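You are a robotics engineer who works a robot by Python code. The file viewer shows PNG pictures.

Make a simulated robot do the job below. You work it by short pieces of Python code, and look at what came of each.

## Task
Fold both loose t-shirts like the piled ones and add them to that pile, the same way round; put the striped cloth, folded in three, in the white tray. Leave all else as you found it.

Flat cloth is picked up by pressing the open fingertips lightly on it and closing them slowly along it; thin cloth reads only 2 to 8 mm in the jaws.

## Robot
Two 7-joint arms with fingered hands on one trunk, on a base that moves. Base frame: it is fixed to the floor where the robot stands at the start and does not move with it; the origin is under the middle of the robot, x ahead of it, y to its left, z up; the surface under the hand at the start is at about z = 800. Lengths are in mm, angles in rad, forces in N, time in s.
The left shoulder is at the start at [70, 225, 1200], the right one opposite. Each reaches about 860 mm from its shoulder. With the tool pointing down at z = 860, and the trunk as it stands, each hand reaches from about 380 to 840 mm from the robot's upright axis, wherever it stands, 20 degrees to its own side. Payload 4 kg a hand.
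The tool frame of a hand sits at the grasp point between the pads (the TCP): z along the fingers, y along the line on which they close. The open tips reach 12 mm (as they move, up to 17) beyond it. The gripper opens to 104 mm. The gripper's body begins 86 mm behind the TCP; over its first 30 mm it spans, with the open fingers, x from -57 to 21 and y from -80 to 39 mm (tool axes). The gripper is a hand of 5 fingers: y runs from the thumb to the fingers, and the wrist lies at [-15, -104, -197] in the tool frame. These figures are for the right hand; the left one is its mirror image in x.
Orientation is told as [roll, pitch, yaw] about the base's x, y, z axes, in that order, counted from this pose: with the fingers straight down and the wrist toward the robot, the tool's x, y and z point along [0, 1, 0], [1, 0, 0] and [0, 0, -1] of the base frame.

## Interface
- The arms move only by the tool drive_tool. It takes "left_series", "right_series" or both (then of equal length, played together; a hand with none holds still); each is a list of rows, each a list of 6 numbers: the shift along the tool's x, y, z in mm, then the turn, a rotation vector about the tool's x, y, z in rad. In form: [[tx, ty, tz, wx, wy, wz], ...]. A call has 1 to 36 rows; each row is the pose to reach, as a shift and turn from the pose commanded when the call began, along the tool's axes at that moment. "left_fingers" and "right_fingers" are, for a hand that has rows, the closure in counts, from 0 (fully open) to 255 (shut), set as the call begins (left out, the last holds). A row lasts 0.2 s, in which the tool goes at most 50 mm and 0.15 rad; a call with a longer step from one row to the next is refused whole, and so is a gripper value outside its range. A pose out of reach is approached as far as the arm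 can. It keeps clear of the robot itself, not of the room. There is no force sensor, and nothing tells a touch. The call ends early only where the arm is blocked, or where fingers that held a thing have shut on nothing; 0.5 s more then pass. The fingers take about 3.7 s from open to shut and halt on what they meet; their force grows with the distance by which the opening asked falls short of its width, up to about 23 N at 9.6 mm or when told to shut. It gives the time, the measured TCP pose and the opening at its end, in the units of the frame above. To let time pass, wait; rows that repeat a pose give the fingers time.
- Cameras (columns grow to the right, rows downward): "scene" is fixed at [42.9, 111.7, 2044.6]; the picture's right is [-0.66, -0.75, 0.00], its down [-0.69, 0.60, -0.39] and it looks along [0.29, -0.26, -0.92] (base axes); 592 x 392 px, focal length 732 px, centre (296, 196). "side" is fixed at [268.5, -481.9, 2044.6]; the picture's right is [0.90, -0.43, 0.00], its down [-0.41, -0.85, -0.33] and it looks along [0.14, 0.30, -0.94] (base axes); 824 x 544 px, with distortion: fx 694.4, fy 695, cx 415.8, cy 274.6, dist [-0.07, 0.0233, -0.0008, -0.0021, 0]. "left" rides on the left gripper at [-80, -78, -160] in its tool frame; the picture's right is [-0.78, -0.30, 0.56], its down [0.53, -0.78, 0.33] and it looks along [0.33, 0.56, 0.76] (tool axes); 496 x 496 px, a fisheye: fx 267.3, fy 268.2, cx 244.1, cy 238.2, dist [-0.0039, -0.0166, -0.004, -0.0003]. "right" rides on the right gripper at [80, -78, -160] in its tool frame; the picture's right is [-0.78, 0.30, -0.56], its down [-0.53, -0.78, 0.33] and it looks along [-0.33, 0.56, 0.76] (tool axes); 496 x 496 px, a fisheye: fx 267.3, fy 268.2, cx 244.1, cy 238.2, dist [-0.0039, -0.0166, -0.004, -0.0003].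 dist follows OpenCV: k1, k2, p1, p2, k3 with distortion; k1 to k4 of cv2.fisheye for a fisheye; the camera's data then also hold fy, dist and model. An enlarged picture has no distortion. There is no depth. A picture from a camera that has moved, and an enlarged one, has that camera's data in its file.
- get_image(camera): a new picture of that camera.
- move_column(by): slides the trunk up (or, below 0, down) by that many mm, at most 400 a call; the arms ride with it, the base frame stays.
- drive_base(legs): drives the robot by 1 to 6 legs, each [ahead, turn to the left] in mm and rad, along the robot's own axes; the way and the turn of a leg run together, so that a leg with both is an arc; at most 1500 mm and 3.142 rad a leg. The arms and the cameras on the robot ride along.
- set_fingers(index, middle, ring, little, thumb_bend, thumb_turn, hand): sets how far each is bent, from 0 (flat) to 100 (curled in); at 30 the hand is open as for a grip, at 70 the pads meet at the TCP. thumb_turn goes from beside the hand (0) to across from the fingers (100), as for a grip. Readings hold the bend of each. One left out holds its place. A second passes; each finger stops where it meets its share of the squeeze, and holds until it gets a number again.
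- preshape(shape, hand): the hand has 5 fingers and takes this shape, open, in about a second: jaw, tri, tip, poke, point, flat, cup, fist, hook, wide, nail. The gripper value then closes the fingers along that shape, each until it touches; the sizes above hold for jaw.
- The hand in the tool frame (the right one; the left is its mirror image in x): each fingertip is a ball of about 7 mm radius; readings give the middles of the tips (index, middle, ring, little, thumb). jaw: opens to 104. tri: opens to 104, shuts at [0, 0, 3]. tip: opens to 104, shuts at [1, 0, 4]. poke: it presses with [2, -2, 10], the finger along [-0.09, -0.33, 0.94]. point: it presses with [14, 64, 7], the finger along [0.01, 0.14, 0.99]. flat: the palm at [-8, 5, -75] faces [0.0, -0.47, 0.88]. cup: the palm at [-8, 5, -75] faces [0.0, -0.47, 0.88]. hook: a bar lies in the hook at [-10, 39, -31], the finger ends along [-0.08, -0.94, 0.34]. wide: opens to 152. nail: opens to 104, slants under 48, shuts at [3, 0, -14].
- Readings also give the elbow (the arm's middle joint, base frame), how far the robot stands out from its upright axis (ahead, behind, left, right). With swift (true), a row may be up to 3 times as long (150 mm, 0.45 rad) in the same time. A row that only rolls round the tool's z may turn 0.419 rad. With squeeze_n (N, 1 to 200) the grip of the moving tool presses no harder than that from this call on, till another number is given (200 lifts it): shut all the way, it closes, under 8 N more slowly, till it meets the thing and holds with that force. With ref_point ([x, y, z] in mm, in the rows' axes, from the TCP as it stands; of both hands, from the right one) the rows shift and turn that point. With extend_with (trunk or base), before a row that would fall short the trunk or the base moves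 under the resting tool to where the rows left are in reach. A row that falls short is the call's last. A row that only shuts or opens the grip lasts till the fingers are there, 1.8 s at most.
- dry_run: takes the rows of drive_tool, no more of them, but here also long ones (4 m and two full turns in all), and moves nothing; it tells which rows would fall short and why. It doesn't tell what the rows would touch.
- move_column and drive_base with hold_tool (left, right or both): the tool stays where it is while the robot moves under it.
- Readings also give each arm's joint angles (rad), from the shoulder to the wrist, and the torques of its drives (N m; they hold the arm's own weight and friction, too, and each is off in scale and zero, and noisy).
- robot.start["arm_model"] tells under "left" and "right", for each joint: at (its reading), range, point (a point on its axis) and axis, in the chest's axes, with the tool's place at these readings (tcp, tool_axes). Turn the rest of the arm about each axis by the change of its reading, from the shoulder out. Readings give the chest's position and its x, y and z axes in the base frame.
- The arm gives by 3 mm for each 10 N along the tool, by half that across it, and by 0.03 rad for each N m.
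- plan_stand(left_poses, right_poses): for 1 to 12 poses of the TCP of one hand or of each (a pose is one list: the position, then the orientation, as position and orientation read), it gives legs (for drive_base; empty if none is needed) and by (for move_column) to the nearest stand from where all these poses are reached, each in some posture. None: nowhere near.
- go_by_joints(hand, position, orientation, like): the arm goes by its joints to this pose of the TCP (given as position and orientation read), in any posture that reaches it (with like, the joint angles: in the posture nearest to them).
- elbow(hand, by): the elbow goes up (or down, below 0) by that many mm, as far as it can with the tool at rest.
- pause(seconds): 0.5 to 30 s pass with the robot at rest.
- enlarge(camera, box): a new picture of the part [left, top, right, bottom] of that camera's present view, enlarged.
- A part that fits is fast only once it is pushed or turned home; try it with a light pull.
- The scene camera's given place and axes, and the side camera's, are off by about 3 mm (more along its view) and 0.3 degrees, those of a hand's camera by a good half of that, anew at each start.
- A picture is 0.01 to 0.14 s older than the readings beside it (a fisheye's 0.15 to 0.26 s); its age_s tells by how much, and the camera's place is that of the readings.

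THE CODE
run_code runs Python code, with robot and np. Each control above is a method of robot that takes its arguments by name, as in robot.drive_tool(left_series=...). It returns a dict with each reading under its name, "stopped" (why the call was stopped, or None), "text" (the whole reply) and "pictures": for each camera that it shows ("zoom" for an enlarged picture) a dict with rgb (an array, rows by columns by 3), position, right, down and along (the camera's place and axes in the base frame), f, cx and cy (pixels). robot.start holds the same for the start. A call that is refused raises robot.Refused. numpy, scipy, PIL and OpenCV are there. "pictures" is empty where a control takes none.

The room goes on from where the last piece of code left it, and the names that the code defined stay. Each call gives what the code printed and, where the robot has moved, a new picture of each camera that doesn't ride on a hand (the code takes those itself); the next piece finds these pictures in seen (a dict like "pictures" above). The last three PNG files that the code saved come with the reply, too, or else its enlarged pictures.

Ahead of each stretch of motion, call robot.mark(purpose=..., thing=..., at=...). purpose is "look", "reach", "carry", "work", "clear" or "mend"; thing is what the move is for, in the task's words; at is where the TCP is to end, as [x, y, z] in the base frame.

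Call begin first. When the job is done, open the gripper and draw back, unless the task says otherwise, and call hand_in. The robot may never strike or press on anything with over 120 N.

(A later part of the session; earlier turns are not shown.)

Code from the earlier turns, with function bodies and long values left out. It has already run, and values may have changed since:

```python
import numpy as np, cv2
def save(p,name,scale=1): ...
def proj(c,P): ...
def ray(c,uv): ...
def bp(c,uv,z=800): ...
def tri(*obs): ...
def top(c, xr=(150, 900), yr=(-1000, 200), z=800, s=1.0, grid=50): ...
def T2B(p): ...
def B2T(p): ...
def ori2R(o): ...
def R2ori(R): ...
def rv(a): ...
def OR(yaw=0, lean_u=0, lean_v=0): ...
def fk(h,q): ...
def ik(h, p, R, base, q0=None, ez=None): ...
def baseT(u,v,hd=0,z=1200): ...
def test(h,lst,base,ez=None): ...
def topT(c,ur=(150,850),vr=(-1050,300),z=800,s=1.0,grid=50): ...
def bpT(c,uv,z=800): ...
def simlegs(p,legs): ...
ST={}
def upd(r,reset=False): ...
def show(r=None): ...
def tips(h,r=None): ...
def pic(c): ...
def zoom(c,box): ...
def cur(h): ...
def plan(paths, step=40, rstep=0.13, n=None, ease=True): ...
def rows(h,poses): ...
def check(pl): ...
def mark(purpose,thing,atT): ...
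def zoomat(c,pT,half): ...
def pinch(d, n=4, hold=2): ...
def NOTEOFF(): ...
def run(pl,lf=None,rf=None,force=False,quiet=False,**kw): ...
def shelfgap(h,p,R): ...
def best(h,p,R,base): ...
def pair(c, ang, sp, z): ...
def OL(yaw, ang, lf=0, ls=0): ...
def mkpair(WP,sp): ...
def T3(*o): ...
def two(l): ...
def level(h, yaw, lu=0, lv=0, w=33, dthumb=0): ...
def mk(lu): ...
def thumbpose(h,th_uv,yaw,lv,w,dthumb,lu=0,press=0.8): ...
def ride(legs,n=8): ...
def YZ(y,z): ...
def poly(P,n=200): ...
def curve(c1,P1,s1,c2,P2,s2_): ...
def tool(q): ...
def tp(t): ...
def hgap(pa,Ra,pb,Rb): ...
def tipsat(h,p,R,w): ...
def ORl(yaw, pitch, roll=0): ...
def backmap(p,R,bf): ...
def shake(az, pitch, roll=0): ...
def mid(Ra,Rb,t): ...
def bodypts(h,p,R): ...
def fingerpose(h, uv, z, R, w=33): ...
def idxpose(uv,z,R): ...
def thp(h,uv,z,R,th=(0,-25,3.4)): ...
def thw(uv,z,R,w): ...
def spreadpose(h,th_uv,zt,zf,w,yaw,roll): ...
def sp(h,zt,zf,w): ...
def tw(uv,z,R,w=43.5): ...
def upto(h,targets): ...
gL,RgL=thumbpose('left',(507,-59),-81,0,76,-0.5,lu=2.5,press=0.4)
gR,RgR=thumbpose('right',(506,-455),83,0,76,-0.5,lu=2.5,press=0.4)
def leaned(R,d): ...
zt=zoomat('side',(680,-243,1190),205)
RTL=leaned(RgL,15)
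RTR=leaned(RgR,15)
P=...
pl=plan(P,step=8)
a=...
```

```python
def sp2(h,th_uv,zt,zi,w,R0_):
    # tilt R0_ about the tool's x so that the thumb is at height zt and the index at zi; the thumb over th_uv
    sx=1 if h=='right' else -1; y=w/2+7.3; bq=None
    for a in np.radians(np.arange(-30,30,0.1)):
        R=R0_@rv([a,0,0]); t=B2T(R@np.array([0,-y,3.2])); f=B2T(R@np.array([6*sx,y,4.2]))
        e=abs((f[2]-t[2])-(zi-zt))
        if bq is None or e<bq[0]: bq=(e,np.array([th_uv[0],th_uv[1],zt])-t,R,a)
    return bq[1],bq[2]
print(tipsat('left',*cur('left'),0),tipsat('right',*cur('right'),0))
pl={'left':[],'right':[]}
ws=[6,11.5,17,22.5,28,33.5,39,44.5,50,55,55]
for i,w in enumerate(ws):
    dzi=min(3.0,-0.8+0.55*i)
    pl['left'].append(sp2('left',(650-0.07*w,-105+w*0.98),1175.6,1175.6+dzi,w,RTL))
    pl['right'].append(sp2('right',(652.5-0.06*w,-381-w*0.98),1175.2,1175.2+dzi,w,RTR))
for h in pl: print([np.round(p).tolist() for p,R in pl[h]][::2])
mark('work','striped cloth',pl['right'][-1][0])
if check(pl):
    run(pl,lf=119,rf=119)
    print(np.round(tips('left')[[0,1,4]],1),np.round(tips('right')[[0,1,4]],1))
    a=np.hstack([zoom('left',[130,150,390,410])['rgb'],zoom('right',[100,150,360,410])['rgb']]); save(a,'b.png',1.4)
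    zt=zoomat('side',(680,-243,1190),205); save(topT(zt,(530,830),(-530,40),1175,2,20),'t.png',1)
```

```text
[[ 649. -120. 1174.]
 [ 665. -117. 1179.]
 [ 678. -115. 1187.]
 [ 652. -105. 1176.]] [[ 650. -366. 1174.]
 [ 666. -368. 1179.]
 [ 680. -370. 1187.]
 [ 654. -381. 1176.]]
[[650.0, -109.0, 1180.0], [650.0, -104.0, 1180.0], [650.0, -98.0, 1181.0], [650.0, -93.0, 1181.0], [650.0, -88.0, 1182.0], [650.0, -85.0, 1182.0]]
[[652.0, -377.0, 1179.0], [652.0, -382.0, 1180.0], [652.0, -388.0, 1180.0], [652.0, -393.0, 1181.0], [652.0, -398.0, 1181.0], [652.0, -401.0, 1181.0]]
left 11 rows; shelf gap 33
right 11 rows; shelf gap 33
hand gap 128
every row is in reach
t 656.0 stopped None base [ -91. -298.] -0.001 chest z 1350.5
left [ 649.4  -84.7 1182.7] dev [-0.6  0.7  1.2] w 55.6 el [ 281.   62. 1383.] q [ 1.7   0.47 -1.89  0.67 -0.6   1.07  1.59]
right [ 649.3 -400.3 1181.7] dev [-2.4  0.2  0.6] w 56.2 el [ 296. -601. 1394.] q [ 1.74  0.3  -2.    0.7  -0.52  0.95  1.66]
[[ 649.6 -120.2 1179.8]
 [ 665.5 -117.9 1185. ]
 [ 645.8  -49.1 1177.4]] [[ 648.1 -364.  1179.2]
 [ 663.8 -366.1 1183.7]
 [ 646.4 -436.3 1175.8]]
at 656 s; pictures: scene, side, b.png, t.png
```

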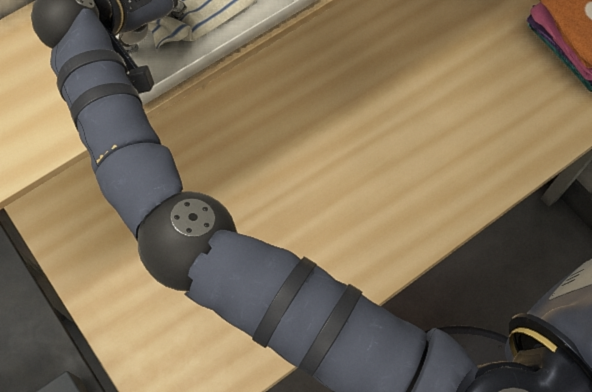

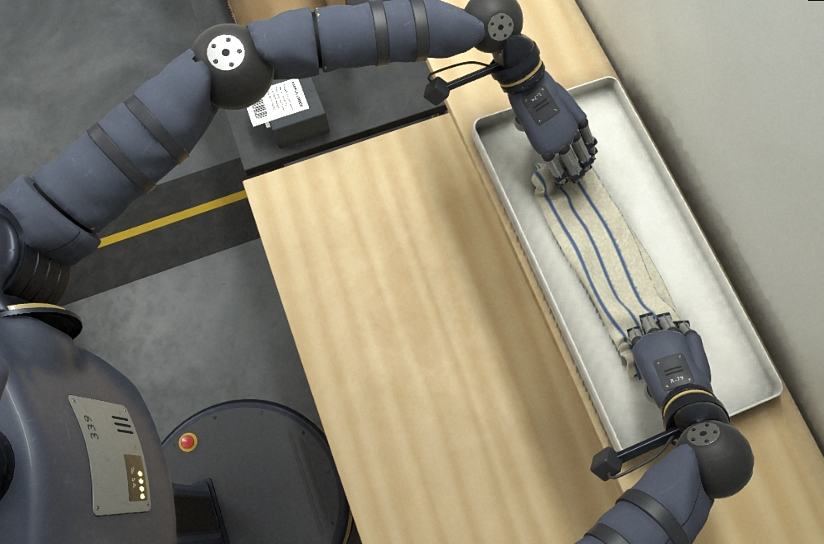

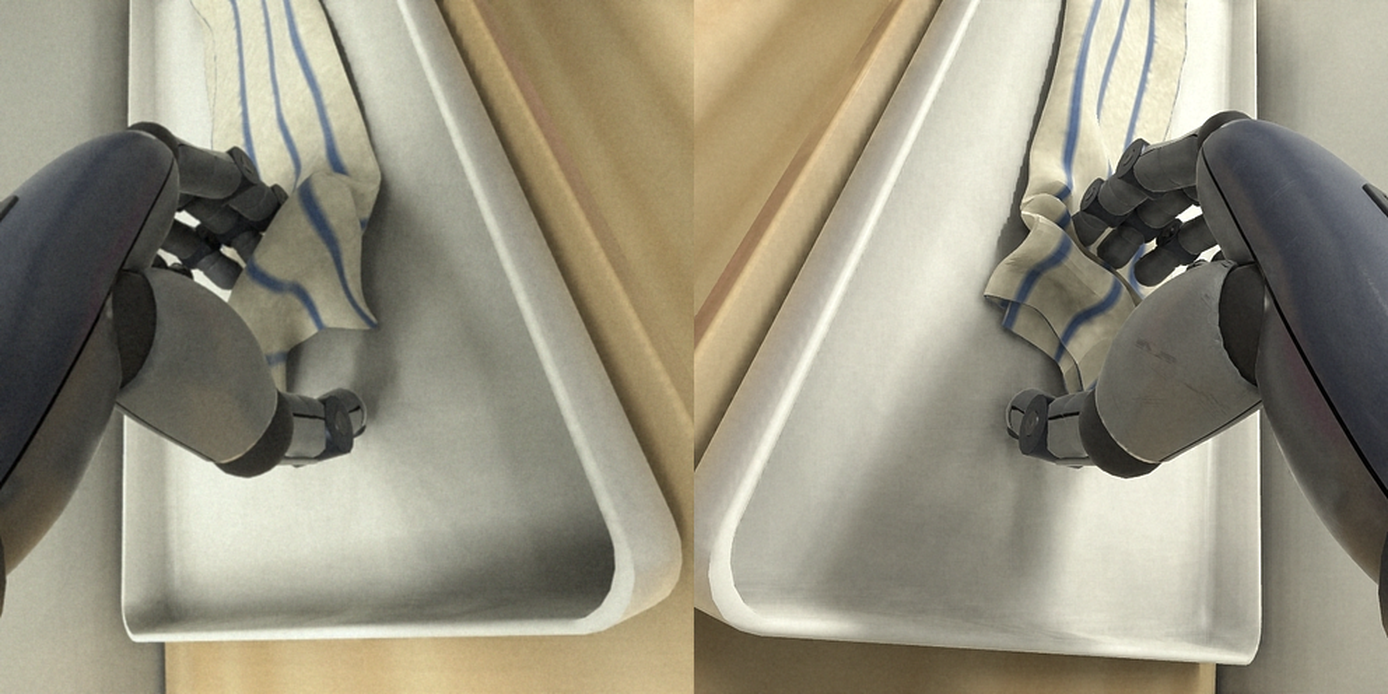

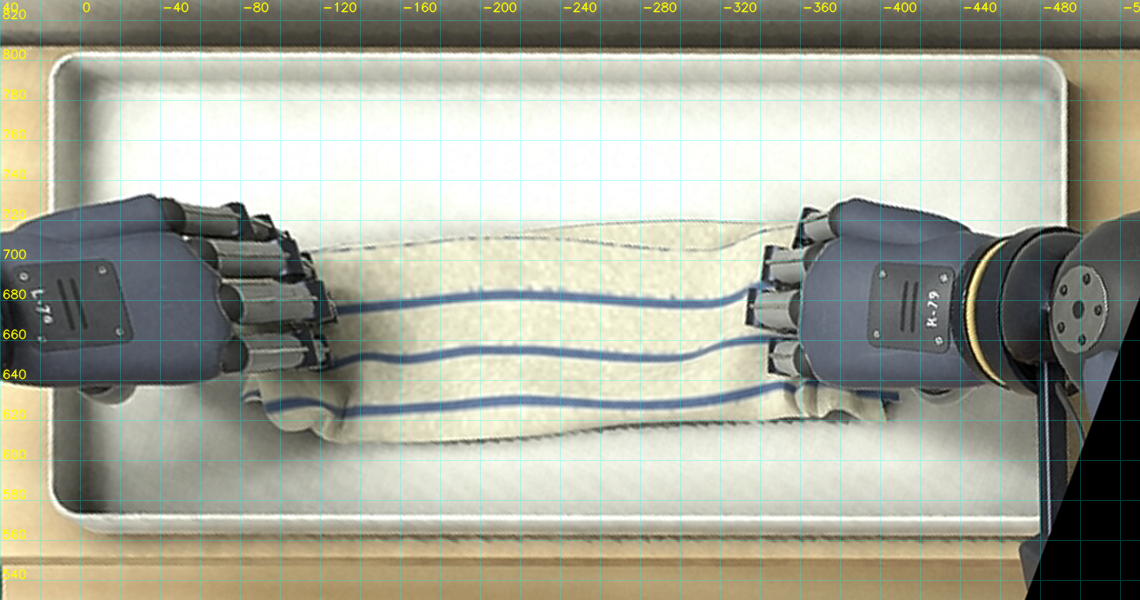

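```python
def ip(h,uv,zi,zt,w,R0_):
    sx=1 if h=='right' else -1
    p,R=sp2(h,(0,0),zt,zi,w,R0_); f=B2T(R@np.array([6*sx,w/2+7.3,4.2]))
    return np.array([uv[0],uv[1],zi])-f,R
w=56
Lw=[ip('left',(649,-116),1178,1192,w,RTL),ip('left',(648,-100),1177.7,1203,w,RTL),ip('left',(646,-70),1177.7,1208,w,RTL),ip('left',(644,-28),1177.7,1208,w,RTL)]
Rw=[ip('right',(651,-368),1178,1192,w,RTR),ip('right',(651,-385),1177.7,1203,w,RTR),ip('right',(650,-416),1177.7,1208,w,RTR),ip('right',(648,-458),1177.7,1208,w,RTR)]
for h,l in(('left',Lw),('right',Rw)):
    for p,R in l: print(h,np.round(p),tipsat(h,p,R,w).tolist())
pl=plan({'left':Lw,'right':Rw},step=10,rstep=0.07)
print(check(pl))
```

```text
left [ 646.  -82. 1189.] [[649.0, -116.0, 1178.0], [665.0, -113.0, 1183.0], [679.0, -111.0, 1192.0], [640.0, -48.0, 1192.0]]
left [ 644.  -68. 1195.] [[648.0, -100.0, 1178.0], [664.0, -97.0, 1183.0], [678.0, -96.0, 1191.0], [636.0, -35.0, 1203.0]]
left [ 641.  -40. 1197.] [[646.0, -70.0, 1178.0], [662.0, -67.0, 1183.0], [676.0, -66.0, 1191.0], [632.0, -8.0, 1208.0]]
left [ 639.    2. 1197.] [[644.0, -28.0, 1178.0], [660.0, -25.0, 1183.0], [674.0, -24.0, 1191.0], [630.0, 34.0, 1208.0]]
right [ 649. -402. 1189.] [[651.0, -368.0, 1178.0], [667.0, -370.0, 1183.0], [681.0, -371.0, 1192.0], [644.0, -437.0, 1192.0]]
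right [ 648. -417. 1195.] [[651.0, -385.0, 1178.0], [667.0, -387.0, 1183.0], [681.0, -388.0, 1191.0], [641.0, -450.0, 1203.0]]
right [ 646. -446. 1197.] [[650.0, -416.0, 1178.0], [666.0, -418.0, 1183.0], [680.0, -418.0, 1191.0], [639.0, -479.0, 1208.0]]
right [ 644. -488. 1197.] [[648.0, -458.0, 1178.0], [664.0, -460.0, 1183.0], [678.0, -460.0, 1191.0], [637.0, -521.0, 1208.0]]
left 15 rows; shelf gap 34
right 15 rows; shelf gap 34
hand gap 160
every row is in reach
True
at 656 s; pictures: scene, side
```

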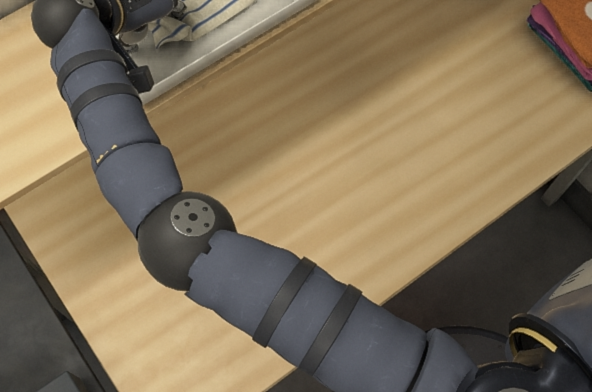

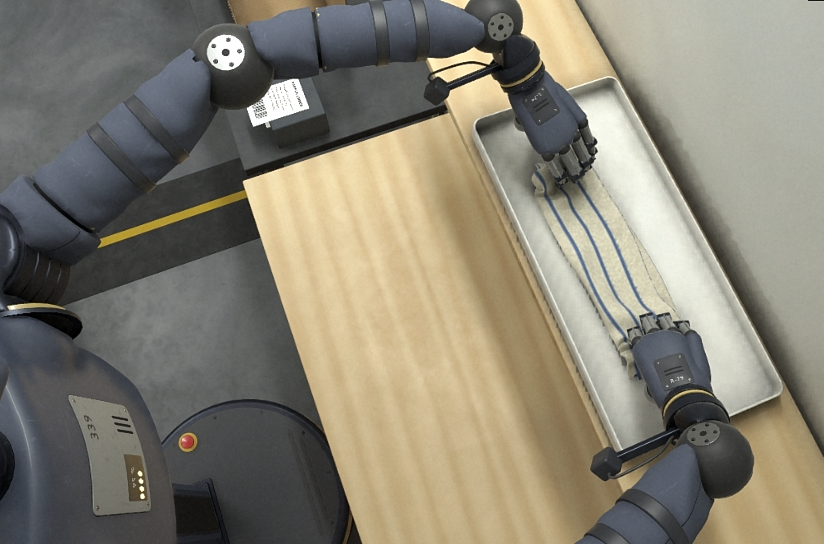

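```python
Lw=[ip('left',(649,-116),1178.2,1192,w,RTL),ip('left',(648,-100),1178,1204,w,RTL),ip('left',(646,-70),1178,1212,w,RTL)]
Rw=[ip('right',(651,-368),1178.2,1192,w,RTR),ip('right',(651,-385),1178,1204,w,RTR),ip('right',(650,-416),1178,1212,w,RTR)]
mark('work','striped cloth',(644,-488,1197))
pl=plan({'left':Lw,'right':Rw},step=9,rstep=0.07)
run(pl)
print(np.round(tips('left')[[0,1,4]],1),np.round(tips('right')[[0,1,4]],1))
a=np.hstack([zoom('left',[130,110,390,370])['rgb'],zoom('right',[100,110,360,370])['rgb']]); save(a,'b.png',1.4)
zt=zoomat('side',(680,-243,1190),205); save(topT(zt,(530,830),(-530,40),1175,2,20),'t.png',1)
```

```text
t 659.0 stopped None base [ -91. -298.] -0.001 chest z 1350.4
left [ 640.5  -40.3 1198.7] dev [-0.5  0.3  0.4] w 55.0 el [ 284.   22. 1437.] q [ 1.88  0.32 -2.22  0.72 -0.91  1.12  1.95]
right [ 643.8 -445.9 1198.7] dev [-2.3 -0.5  0.2] w 55.8 el [ 299. -549. 1428.] q [ 1.84  0.14 -2.13  0.64 -0.98  1.14  2.07]
[[ 645.1  -68.9 1179.1]
 [ 661.1  -67.1 1183.6]
 [ 631.7   -7.9 1211.9]] [[ 648.  -418.1 1179.4]
 [ 663.2 -418.3 1183.1]
 [ 635.  -478.9 1211.6]]
at 659 s; pictures: scene, side, b.png, t.png
```

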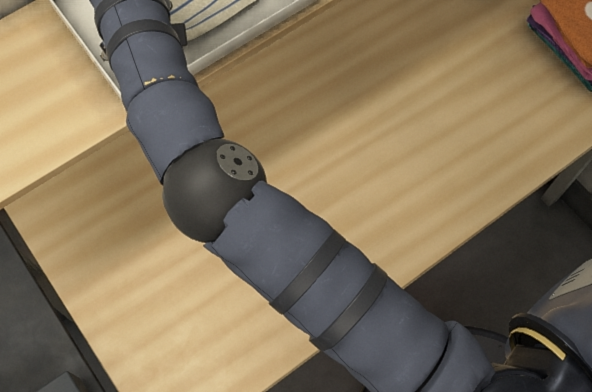

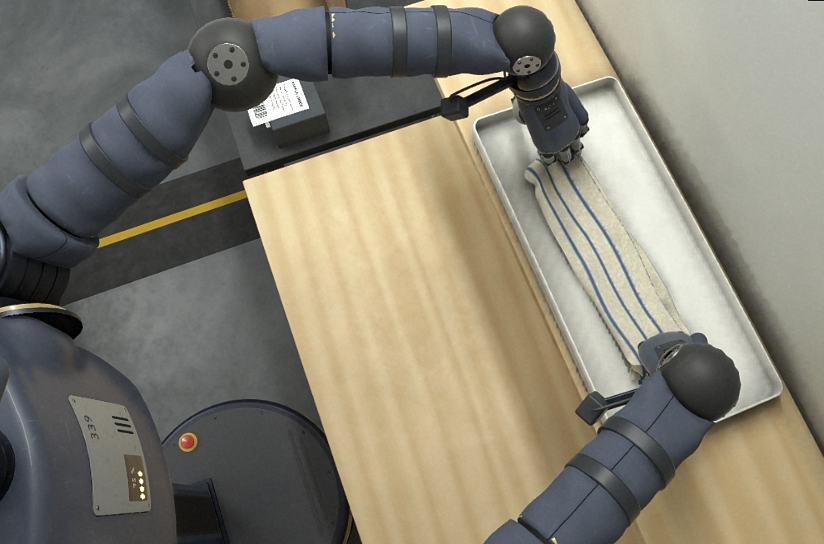

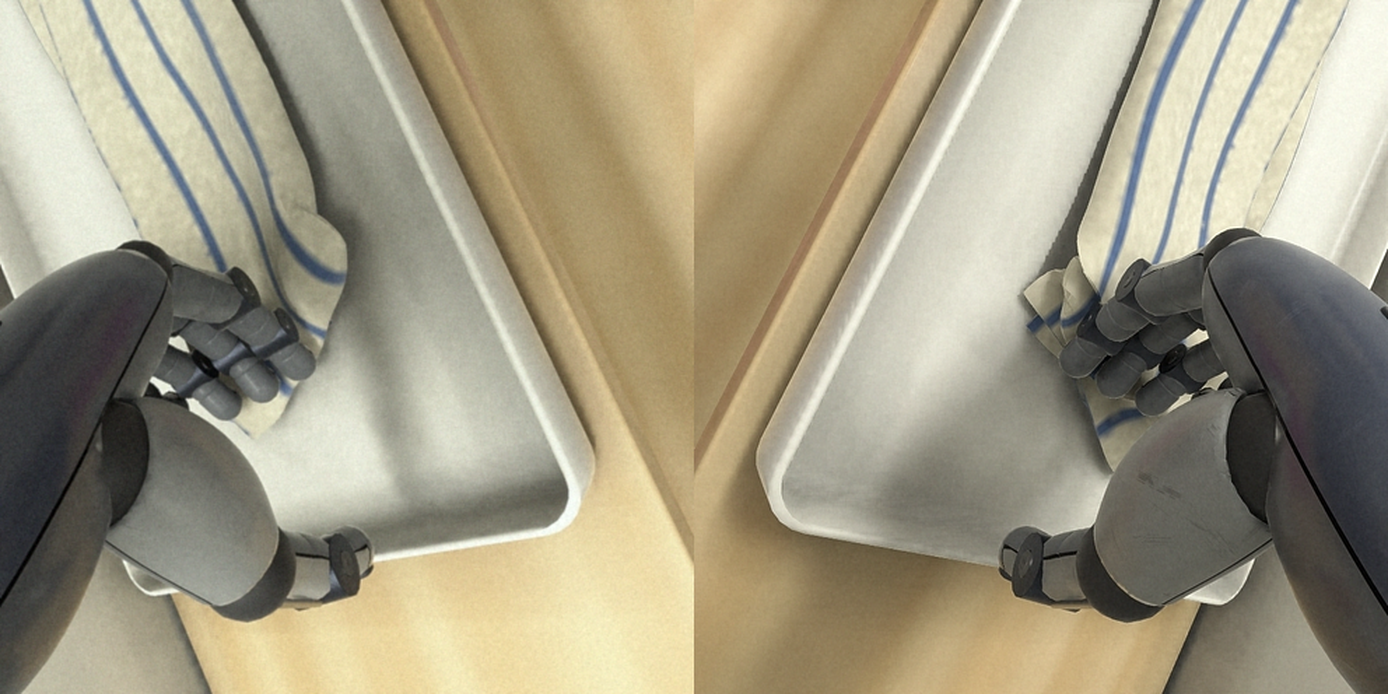

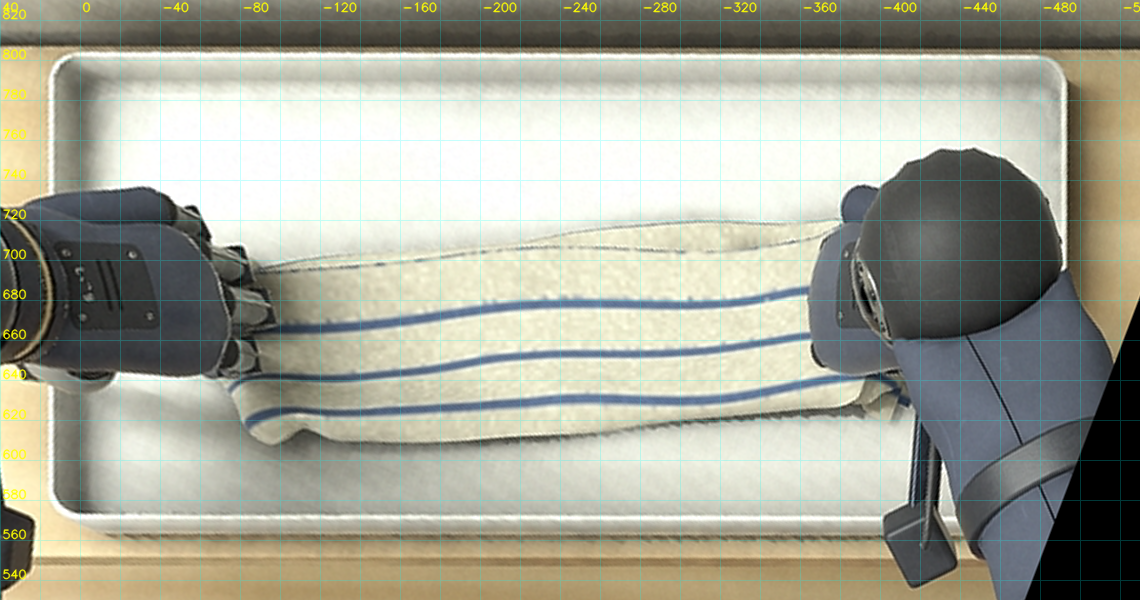

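```python
save(zoom('left',[180,150,320,290]),'a.png',1.8); save(zoom('right',[190,170,330,310]),'b.png',1.8)
sc=zoomat('scene',(640,-90,1175),28); save(sc,'c.png',1.6)
```

```text
at 659 s; pictures: a.png, b.png, c.png
```

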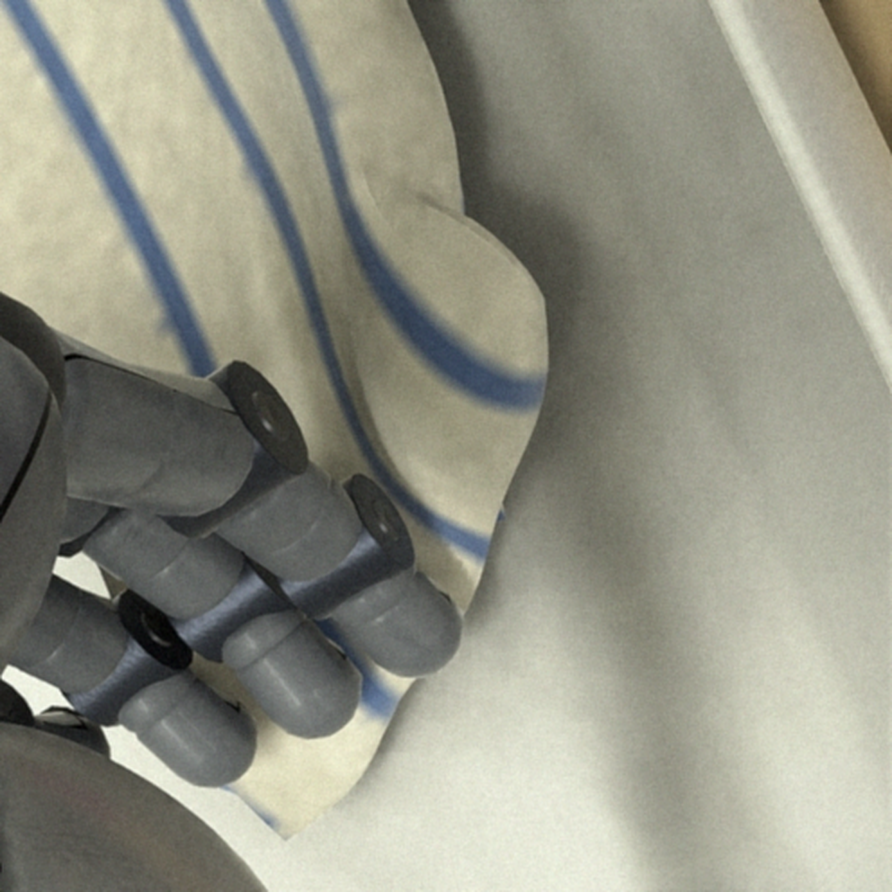

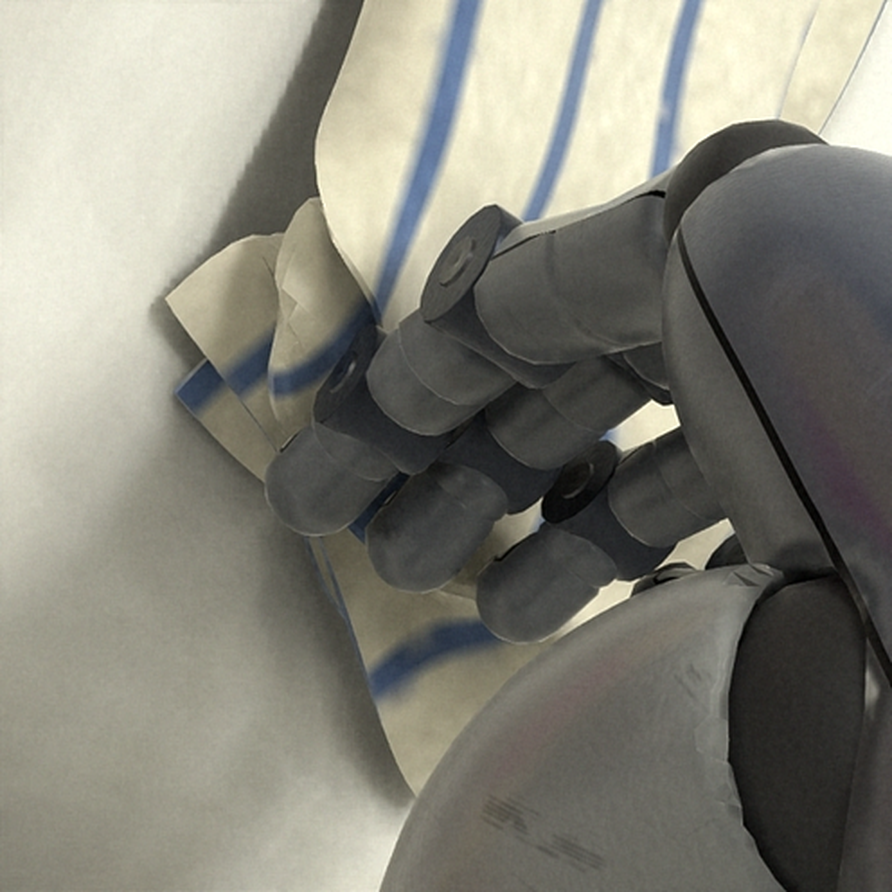

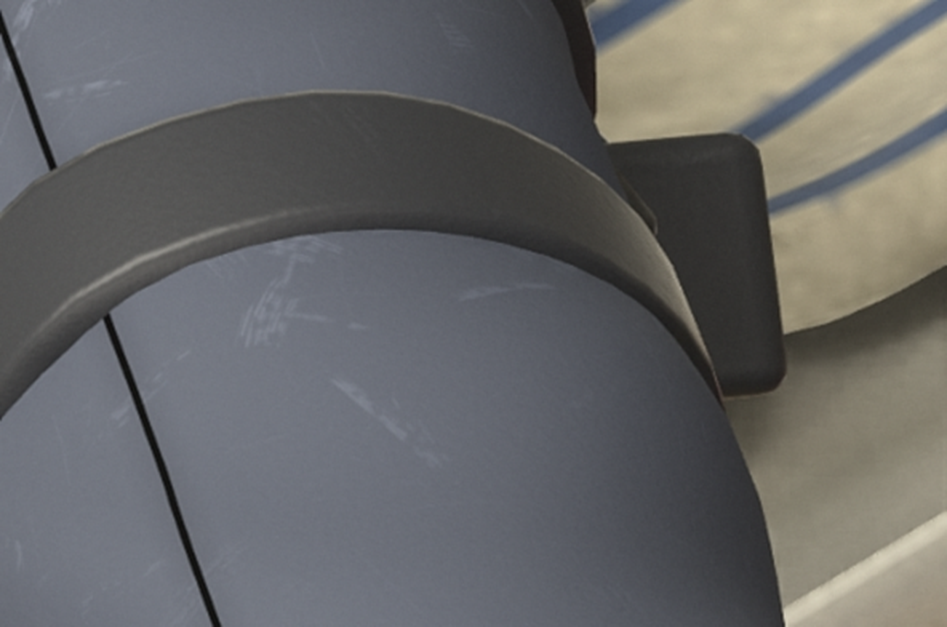

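```python
pL,RL=cur('left'); pR,RR=cur('right')
P={'left':[(pL+[-2,4,16],RL),((632,-38,1232),leaned(RgL,20))],'right':[(pR+[-2,-4,16],RR),((638,-448,1232),leaned(RgR,20))]}
pl=plan(P,step=15)
mark('mend','striped cloth',(638,-448,1232))
if check(pl):
    run(pl)
    save(zoom('left',[190,140,370,320]),'a.png',1.8); save(zoom('right',[120,140,300,320]),'b.png',1.8)
    zt=zoomat('side',(680,-243,1190),205); save(topT(zt,(530,830),(-530,40),1175,2,20),'t.png',1)
```

```text
left 7 rows; shelf gap 42
right 7 rows; shelf gap 42
hand gap 232
every row is in reach
t 661.5 stopped None base [ -91. -298.] -0.001 chest z 1350.4
left [ 631.2  -39.3 1232.5] dev [-0.8 -1.3  0.5] w 54.9 el [ 246.  116. 1413.] q [ 1.83  0.65 -1.92  0.9  -0.67  1.01  1.62]
right [ 636.  -448.8 1232.5] dev [-2.  -0.8  0.5] w 55.9 el [ 270. -663. 1412.] q [ 1.8   0.51 -1.84  0.94 -0.78  0.94  1.78]
at 662 s; pictures: scene, side, a.png, b.png, t.png
```

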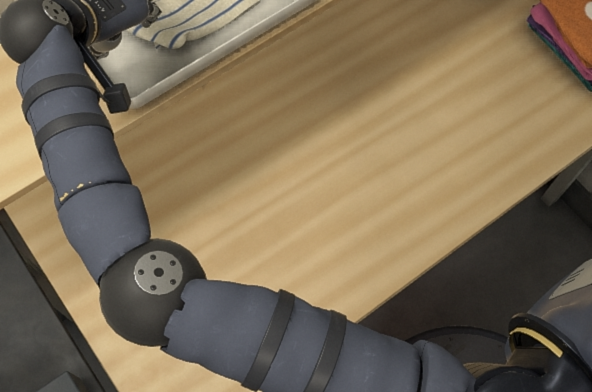

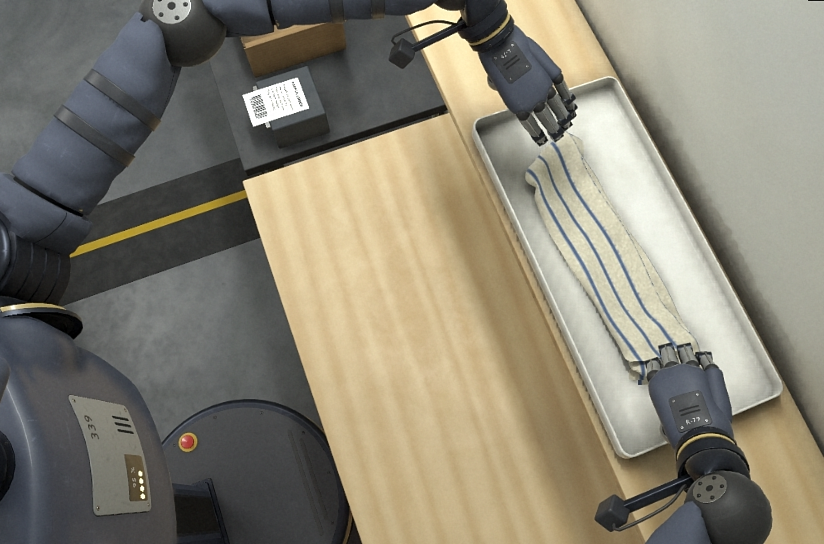

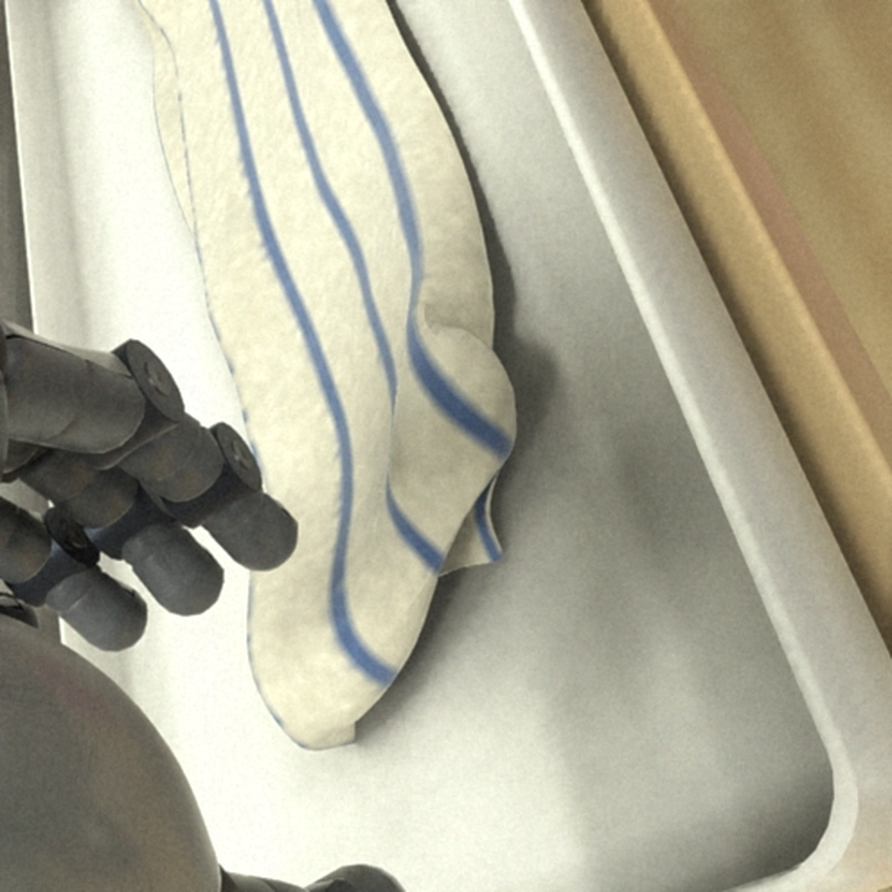

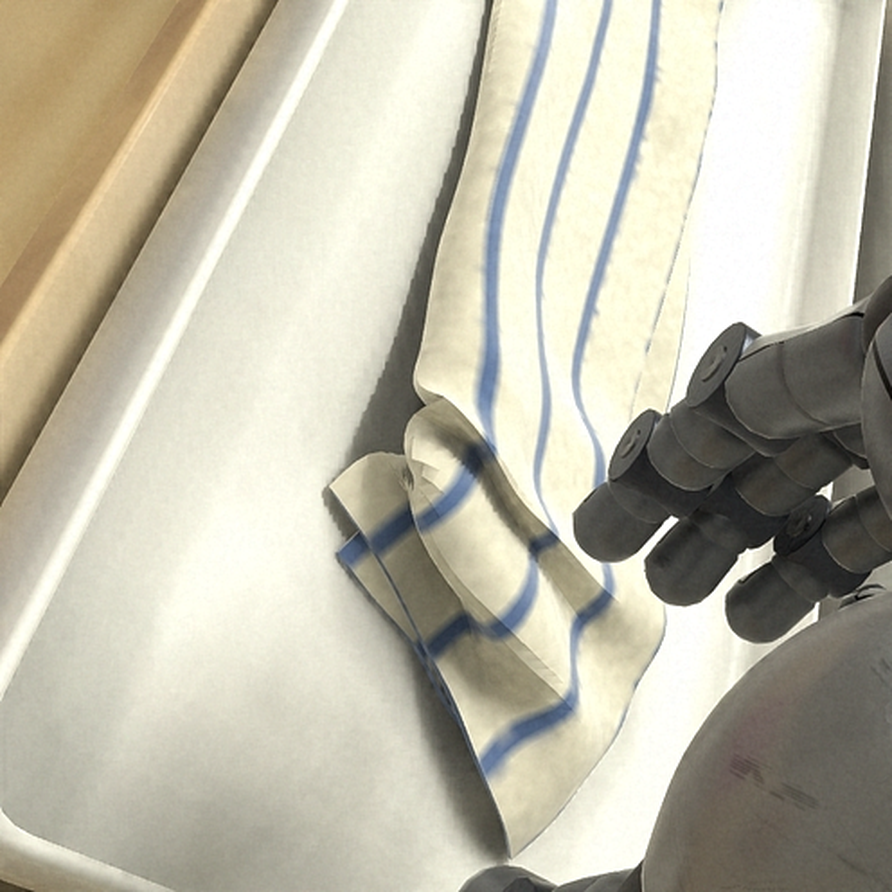

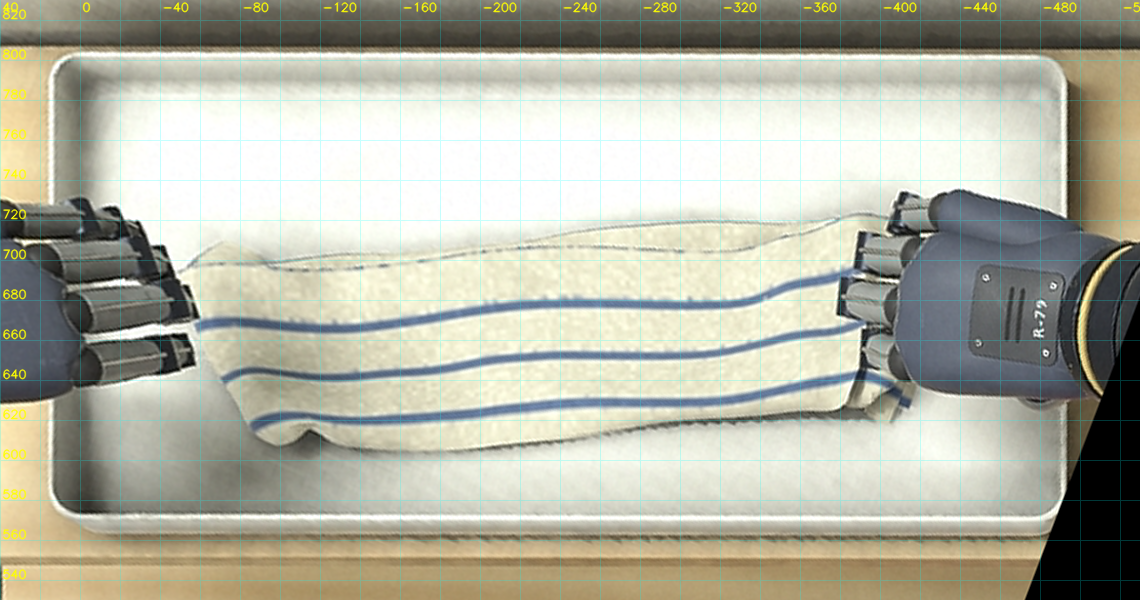

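```python
zl=zoom('left',[190,140,370,320]); zr=zoom('right',[120,140,300,320])
sl=zoomat('side',(655,-85,1178),42); sr=zoomat('side',(665,-405,1178),42); cl_=zoomat('scene',(640,-85,1178),26)
for n,q in(('tab corner',(503,557)),('tab edge',(442,575)),('far corner',(355,738))): print('L',n,np.round(bpT(zl,np.array(q)/1.8,1169),1))
for n,q in(('s90',(505,445)),('s60',(440,565)),('s30',(390,680))): print('L',n,[np.round(bpT(zl,np.array(q)/1.8,z),0).tolist() for z in(1175,1185,1195)])
for n,q in(('near corner',(327,487)),('flap1 corner',(337,556)),('s90 end',(370,540)),('s60 end',(428,655)),('s30 end',(483,772)),('far corner',(511,857)),('s90 wave foot',(415,517)),('s60 wave foot',(470,620))): print('R',n,np.round(bpT(zr,np.array(q)/1.8,1170),1))
save(sl,'a.png',1.2); save(cl_,'b.png',1.6); save(sr,'c.png',1.2)
print(np.round(B2T(zl['position'])),np.round(B2T(zr['position'])))
```

```text
L tab corner [ 631.1  -77.  1169. ]
L tab edge [ 649.   -81.9 1169. ]
L far corner [ 689.3  -59.3 1169. ]
L s90 [[617.0, -95.0, 1175.0], [609.0, -88.0, 1185.0], [602.0, -81.0, 1195.0]]
L s60 [[643.0, -81.0, 1175.0], [634.0, -74.0, 1185.0], [625.0, -68.0, 1195.0]]
L s30 [[667.0, -64.0, 1175.0], [656.0, -59.0, 1185.0], [645.0, -54.0, 1195.0]]
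R near corner [ 613.  -407.7 1170. ]
R flap1 corner [ 621.  -418.9 1170. ]
R s90 end [ 627.3 -411.5 1170. ]
R s60 end [ 651.8 -425.4 1170. ]
R s30 end [ 677.4 -441.3 1170. ]
R far corner [ 693.2 -454.8 1170. ]
R s90 wave foot [ 636.6 -400.2 1170. ]
R s60 wave foot [ 660.9 -412.5 1170. ]
[ 485.   25. 1345.] [ 491. -519. 1344.]
at 662 s; pictures: a.png, b.png, c.png
```

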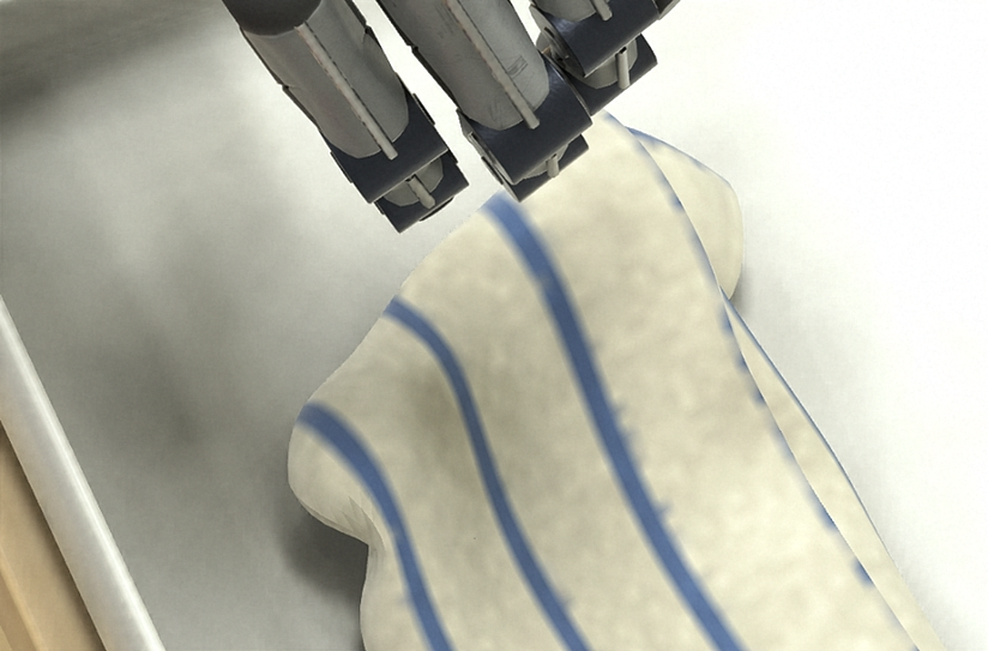

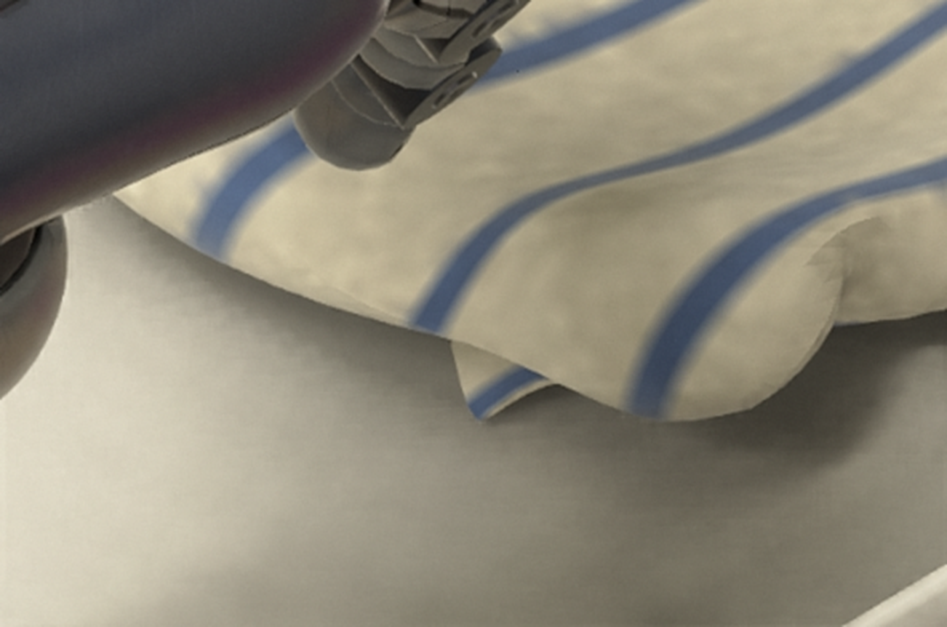

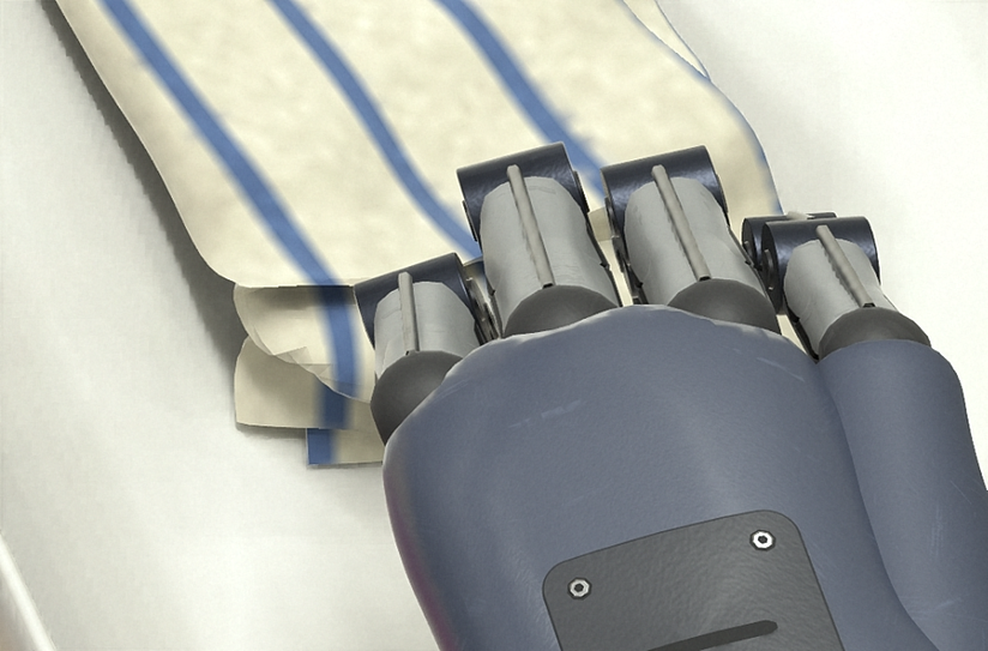

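```python
w=70
IL=(642,-142); IR=(648,-347)
aL=ip('left',IL,1176.3,1183,w,RTL); aR=ip('right',IR,1176.3,1183,w,RTR)
print(tipsat('left',*aL,w).tolist(),tipsat('right',*aR,w).tolist())
mark('mend','striped cloth',aR[0])
P={'left':[(aL[0]+[0,6,30],aL[1]),(aL[0]+[0,0,10],aL[1]),aL],'right':[(aR[0]+[0,-6,30],aR[1]),(aR[0]+[0,0,10],aR[1]),aR]}
pl=plan(P,step=12)
if check(pl):
    run(pl,lf=83,rf=83)
    print(np.round(tips('left')[[0,1,4]],1),np.round(tips('right')[[0,1,4]],1))
    print({k:v for k,v in ST.items() if 'bend' in k or 'finger' in k})
    a=np.hstack([zoom('left',[170,170,370,370])['rgb'],zoom('right',[120,170,320,370])['rgb']]); save(a,'b.png',1.5)
```

```text
[[642.0, -142.0, 1177.0], [658.0, -139.0, 1182.0], [672.0, -137.0, 1190.0], [632.0, -58.0, 1183.0]] [[648.0, -347.0, 1177.0], [664.0, -349.0, 1182.0], [678.0, -351.0, 1190.0], [641.0, -431.0, 1183.0]]
left 9 rows; shelf gap 33
right 9 rows; shelf gap 33
hand gap 137
every row is in reach
t 663.8 stopped None base [ -91. -298.] -0.001 chest z 1350.4
left [ 638.4 -101.1 1184.4] dev [-0.5 -1.2  0.3] w 69.5 el [ 277.   62. 1407.] q [ 1.78  0.46 -1.99  0.84 -0.74  0.98  1.78]
right [ 643.8 -389.6 1184.5] dev [-2.6 -0.4  0.4] w 70.6 el [ 297. -590. 1398.] q [ 1.74  0.28 -1.9   0.75 -0.82  0.97  1.89]
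[[ 641.8 -142.4 1176.6]
 [ 657.2 -140.7 1181.5]
 [ 632.1  -58.3 1184.3]] [[ 645.  -347.7 1177.5]
 [ 661.8 -349.4 1182.5]
 [ 638.8 -432.7 1183.3]]
{'left_bend': [43.0, 43.0, 43.0, 43.0, 43.0, 99.0], 'left_fingertips': [[-5.5, 41.6, 4.2], [10.7, 42.4, 4.2], [27.3, 43.2, 0.5], [43.2, 43.4, -13.1], [0.7, -43.2, 2.6]], 'right_bend': [43.0, 43.0, 43.0, 45.0, 43.0, 99.0], 'right_fingertips': [[6.0, 41.9, 3.4], [-11.6, 42.3, 3.7], [-27.6, 41.9, 1.4], [-41.6, 40.9, -11.9], [-0.1, -43.3, 3.4]]}
at 664 s; pictures: scene, side, b.png
```

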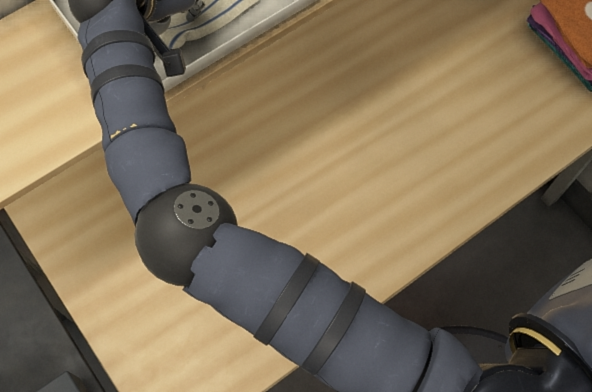

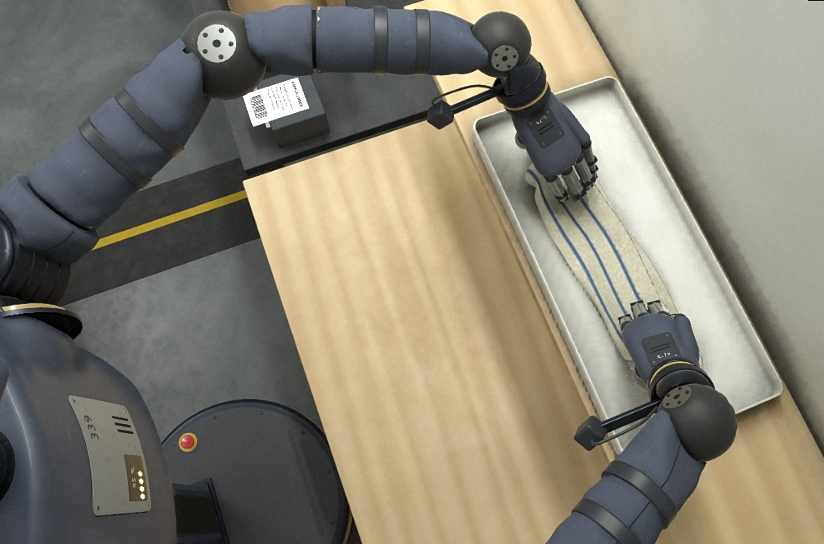

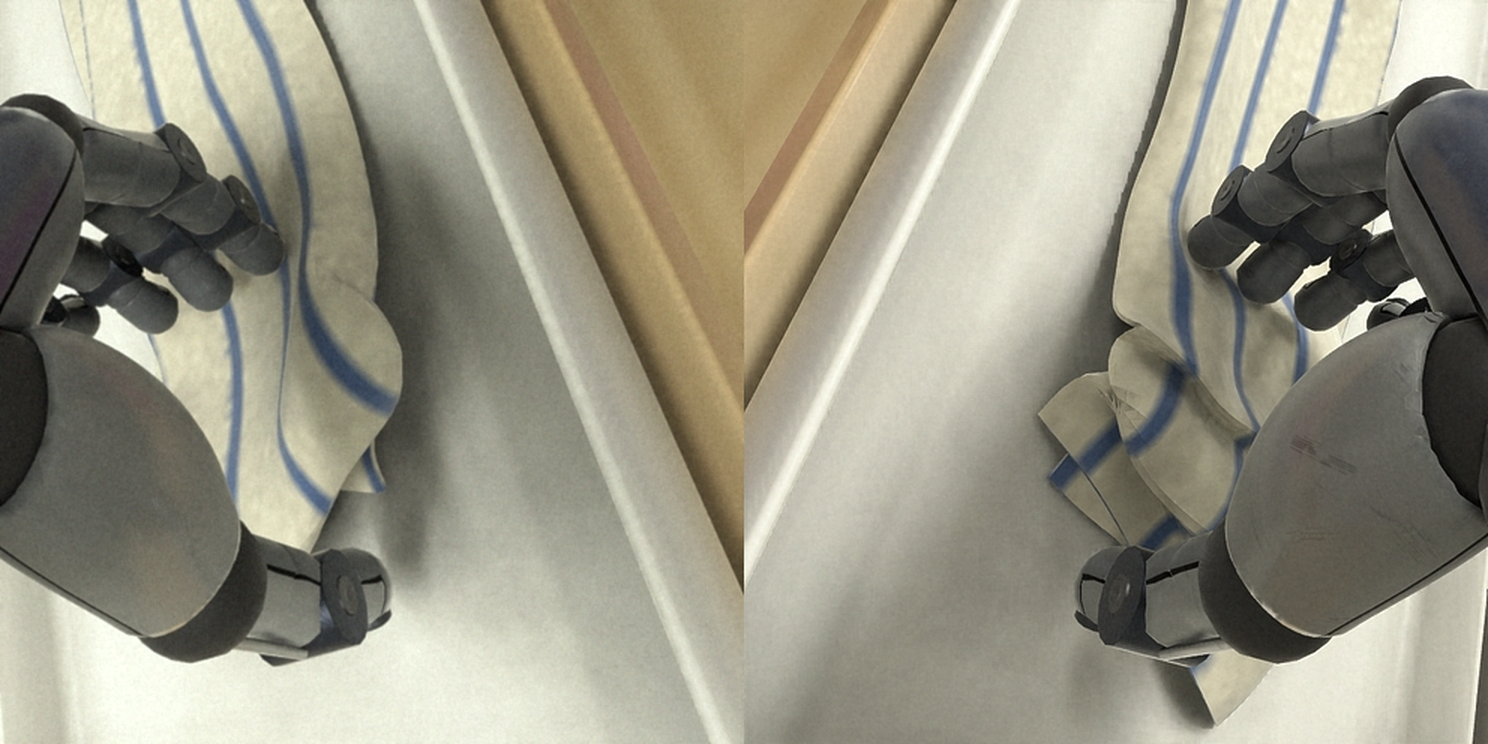

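```python
IL=(646,-142); IR=(650,-347)
aL=ip('left',IL,1174.3,1181,70,RTL); aR=ip('right',IR,1174.3,1181,70,RTR)
run(plan({'left':[aL],'right':[aR]},n=2,ease=False),quiet=True)
r=robot.set_fingers(thumb_bend=68,hand='left'); upd(r)
r=robot.set_fingers(thumb_bend=61,hand='right'); upd(r); show()
print(np.round(tips('left')[[0,1,4]],1),np.round(tips('right')[[0,1,4]],1),ST['left_bend'],ST['right_bend'])
a=np.hstack([zoom('left',[170,170,370,370])['rgb'],zoom('right',[120,170,320,370])['rgb']]); save(a,'b.png',1.5)
```

```text
t 666.3 stopped None base [ -91. -298.] -0.001 chest z 1350.4
left [ 642.5 -100.4 1182.8] dev [-0.4 -0.5  0.7] w 38.0 el [ 279.   57. 1404.] q [ 1.77  0.45 -1.98  0.8  -0.73  0.99  1.77]
right [ 646.5 -389.4 1182.3] dev [-1.9 -0.2  0.2] w 47.7 el [ 299. -587. 1395.] q [ 1.73  0.26 -1.9   0.72 -0.82  0.98  1.88]
[[ 646.  -141.7 1175. ]
 [ 661.3 -140.  1179.9]
 [ 638.4  -90.1 1179.5]] [[ 647.7 -347.6 1175.3]
 [ 664.5 -349.3 1180.3]
 [ 641.8 -409.5 1179.5]] [43.0, 43.0, 43.0, 43.0, 68.0, 100.0] [43.0, 43.0, 43.0, 45.0, 50.0, 99.0]
at 666 s; pictures: scene, side, b.png
```

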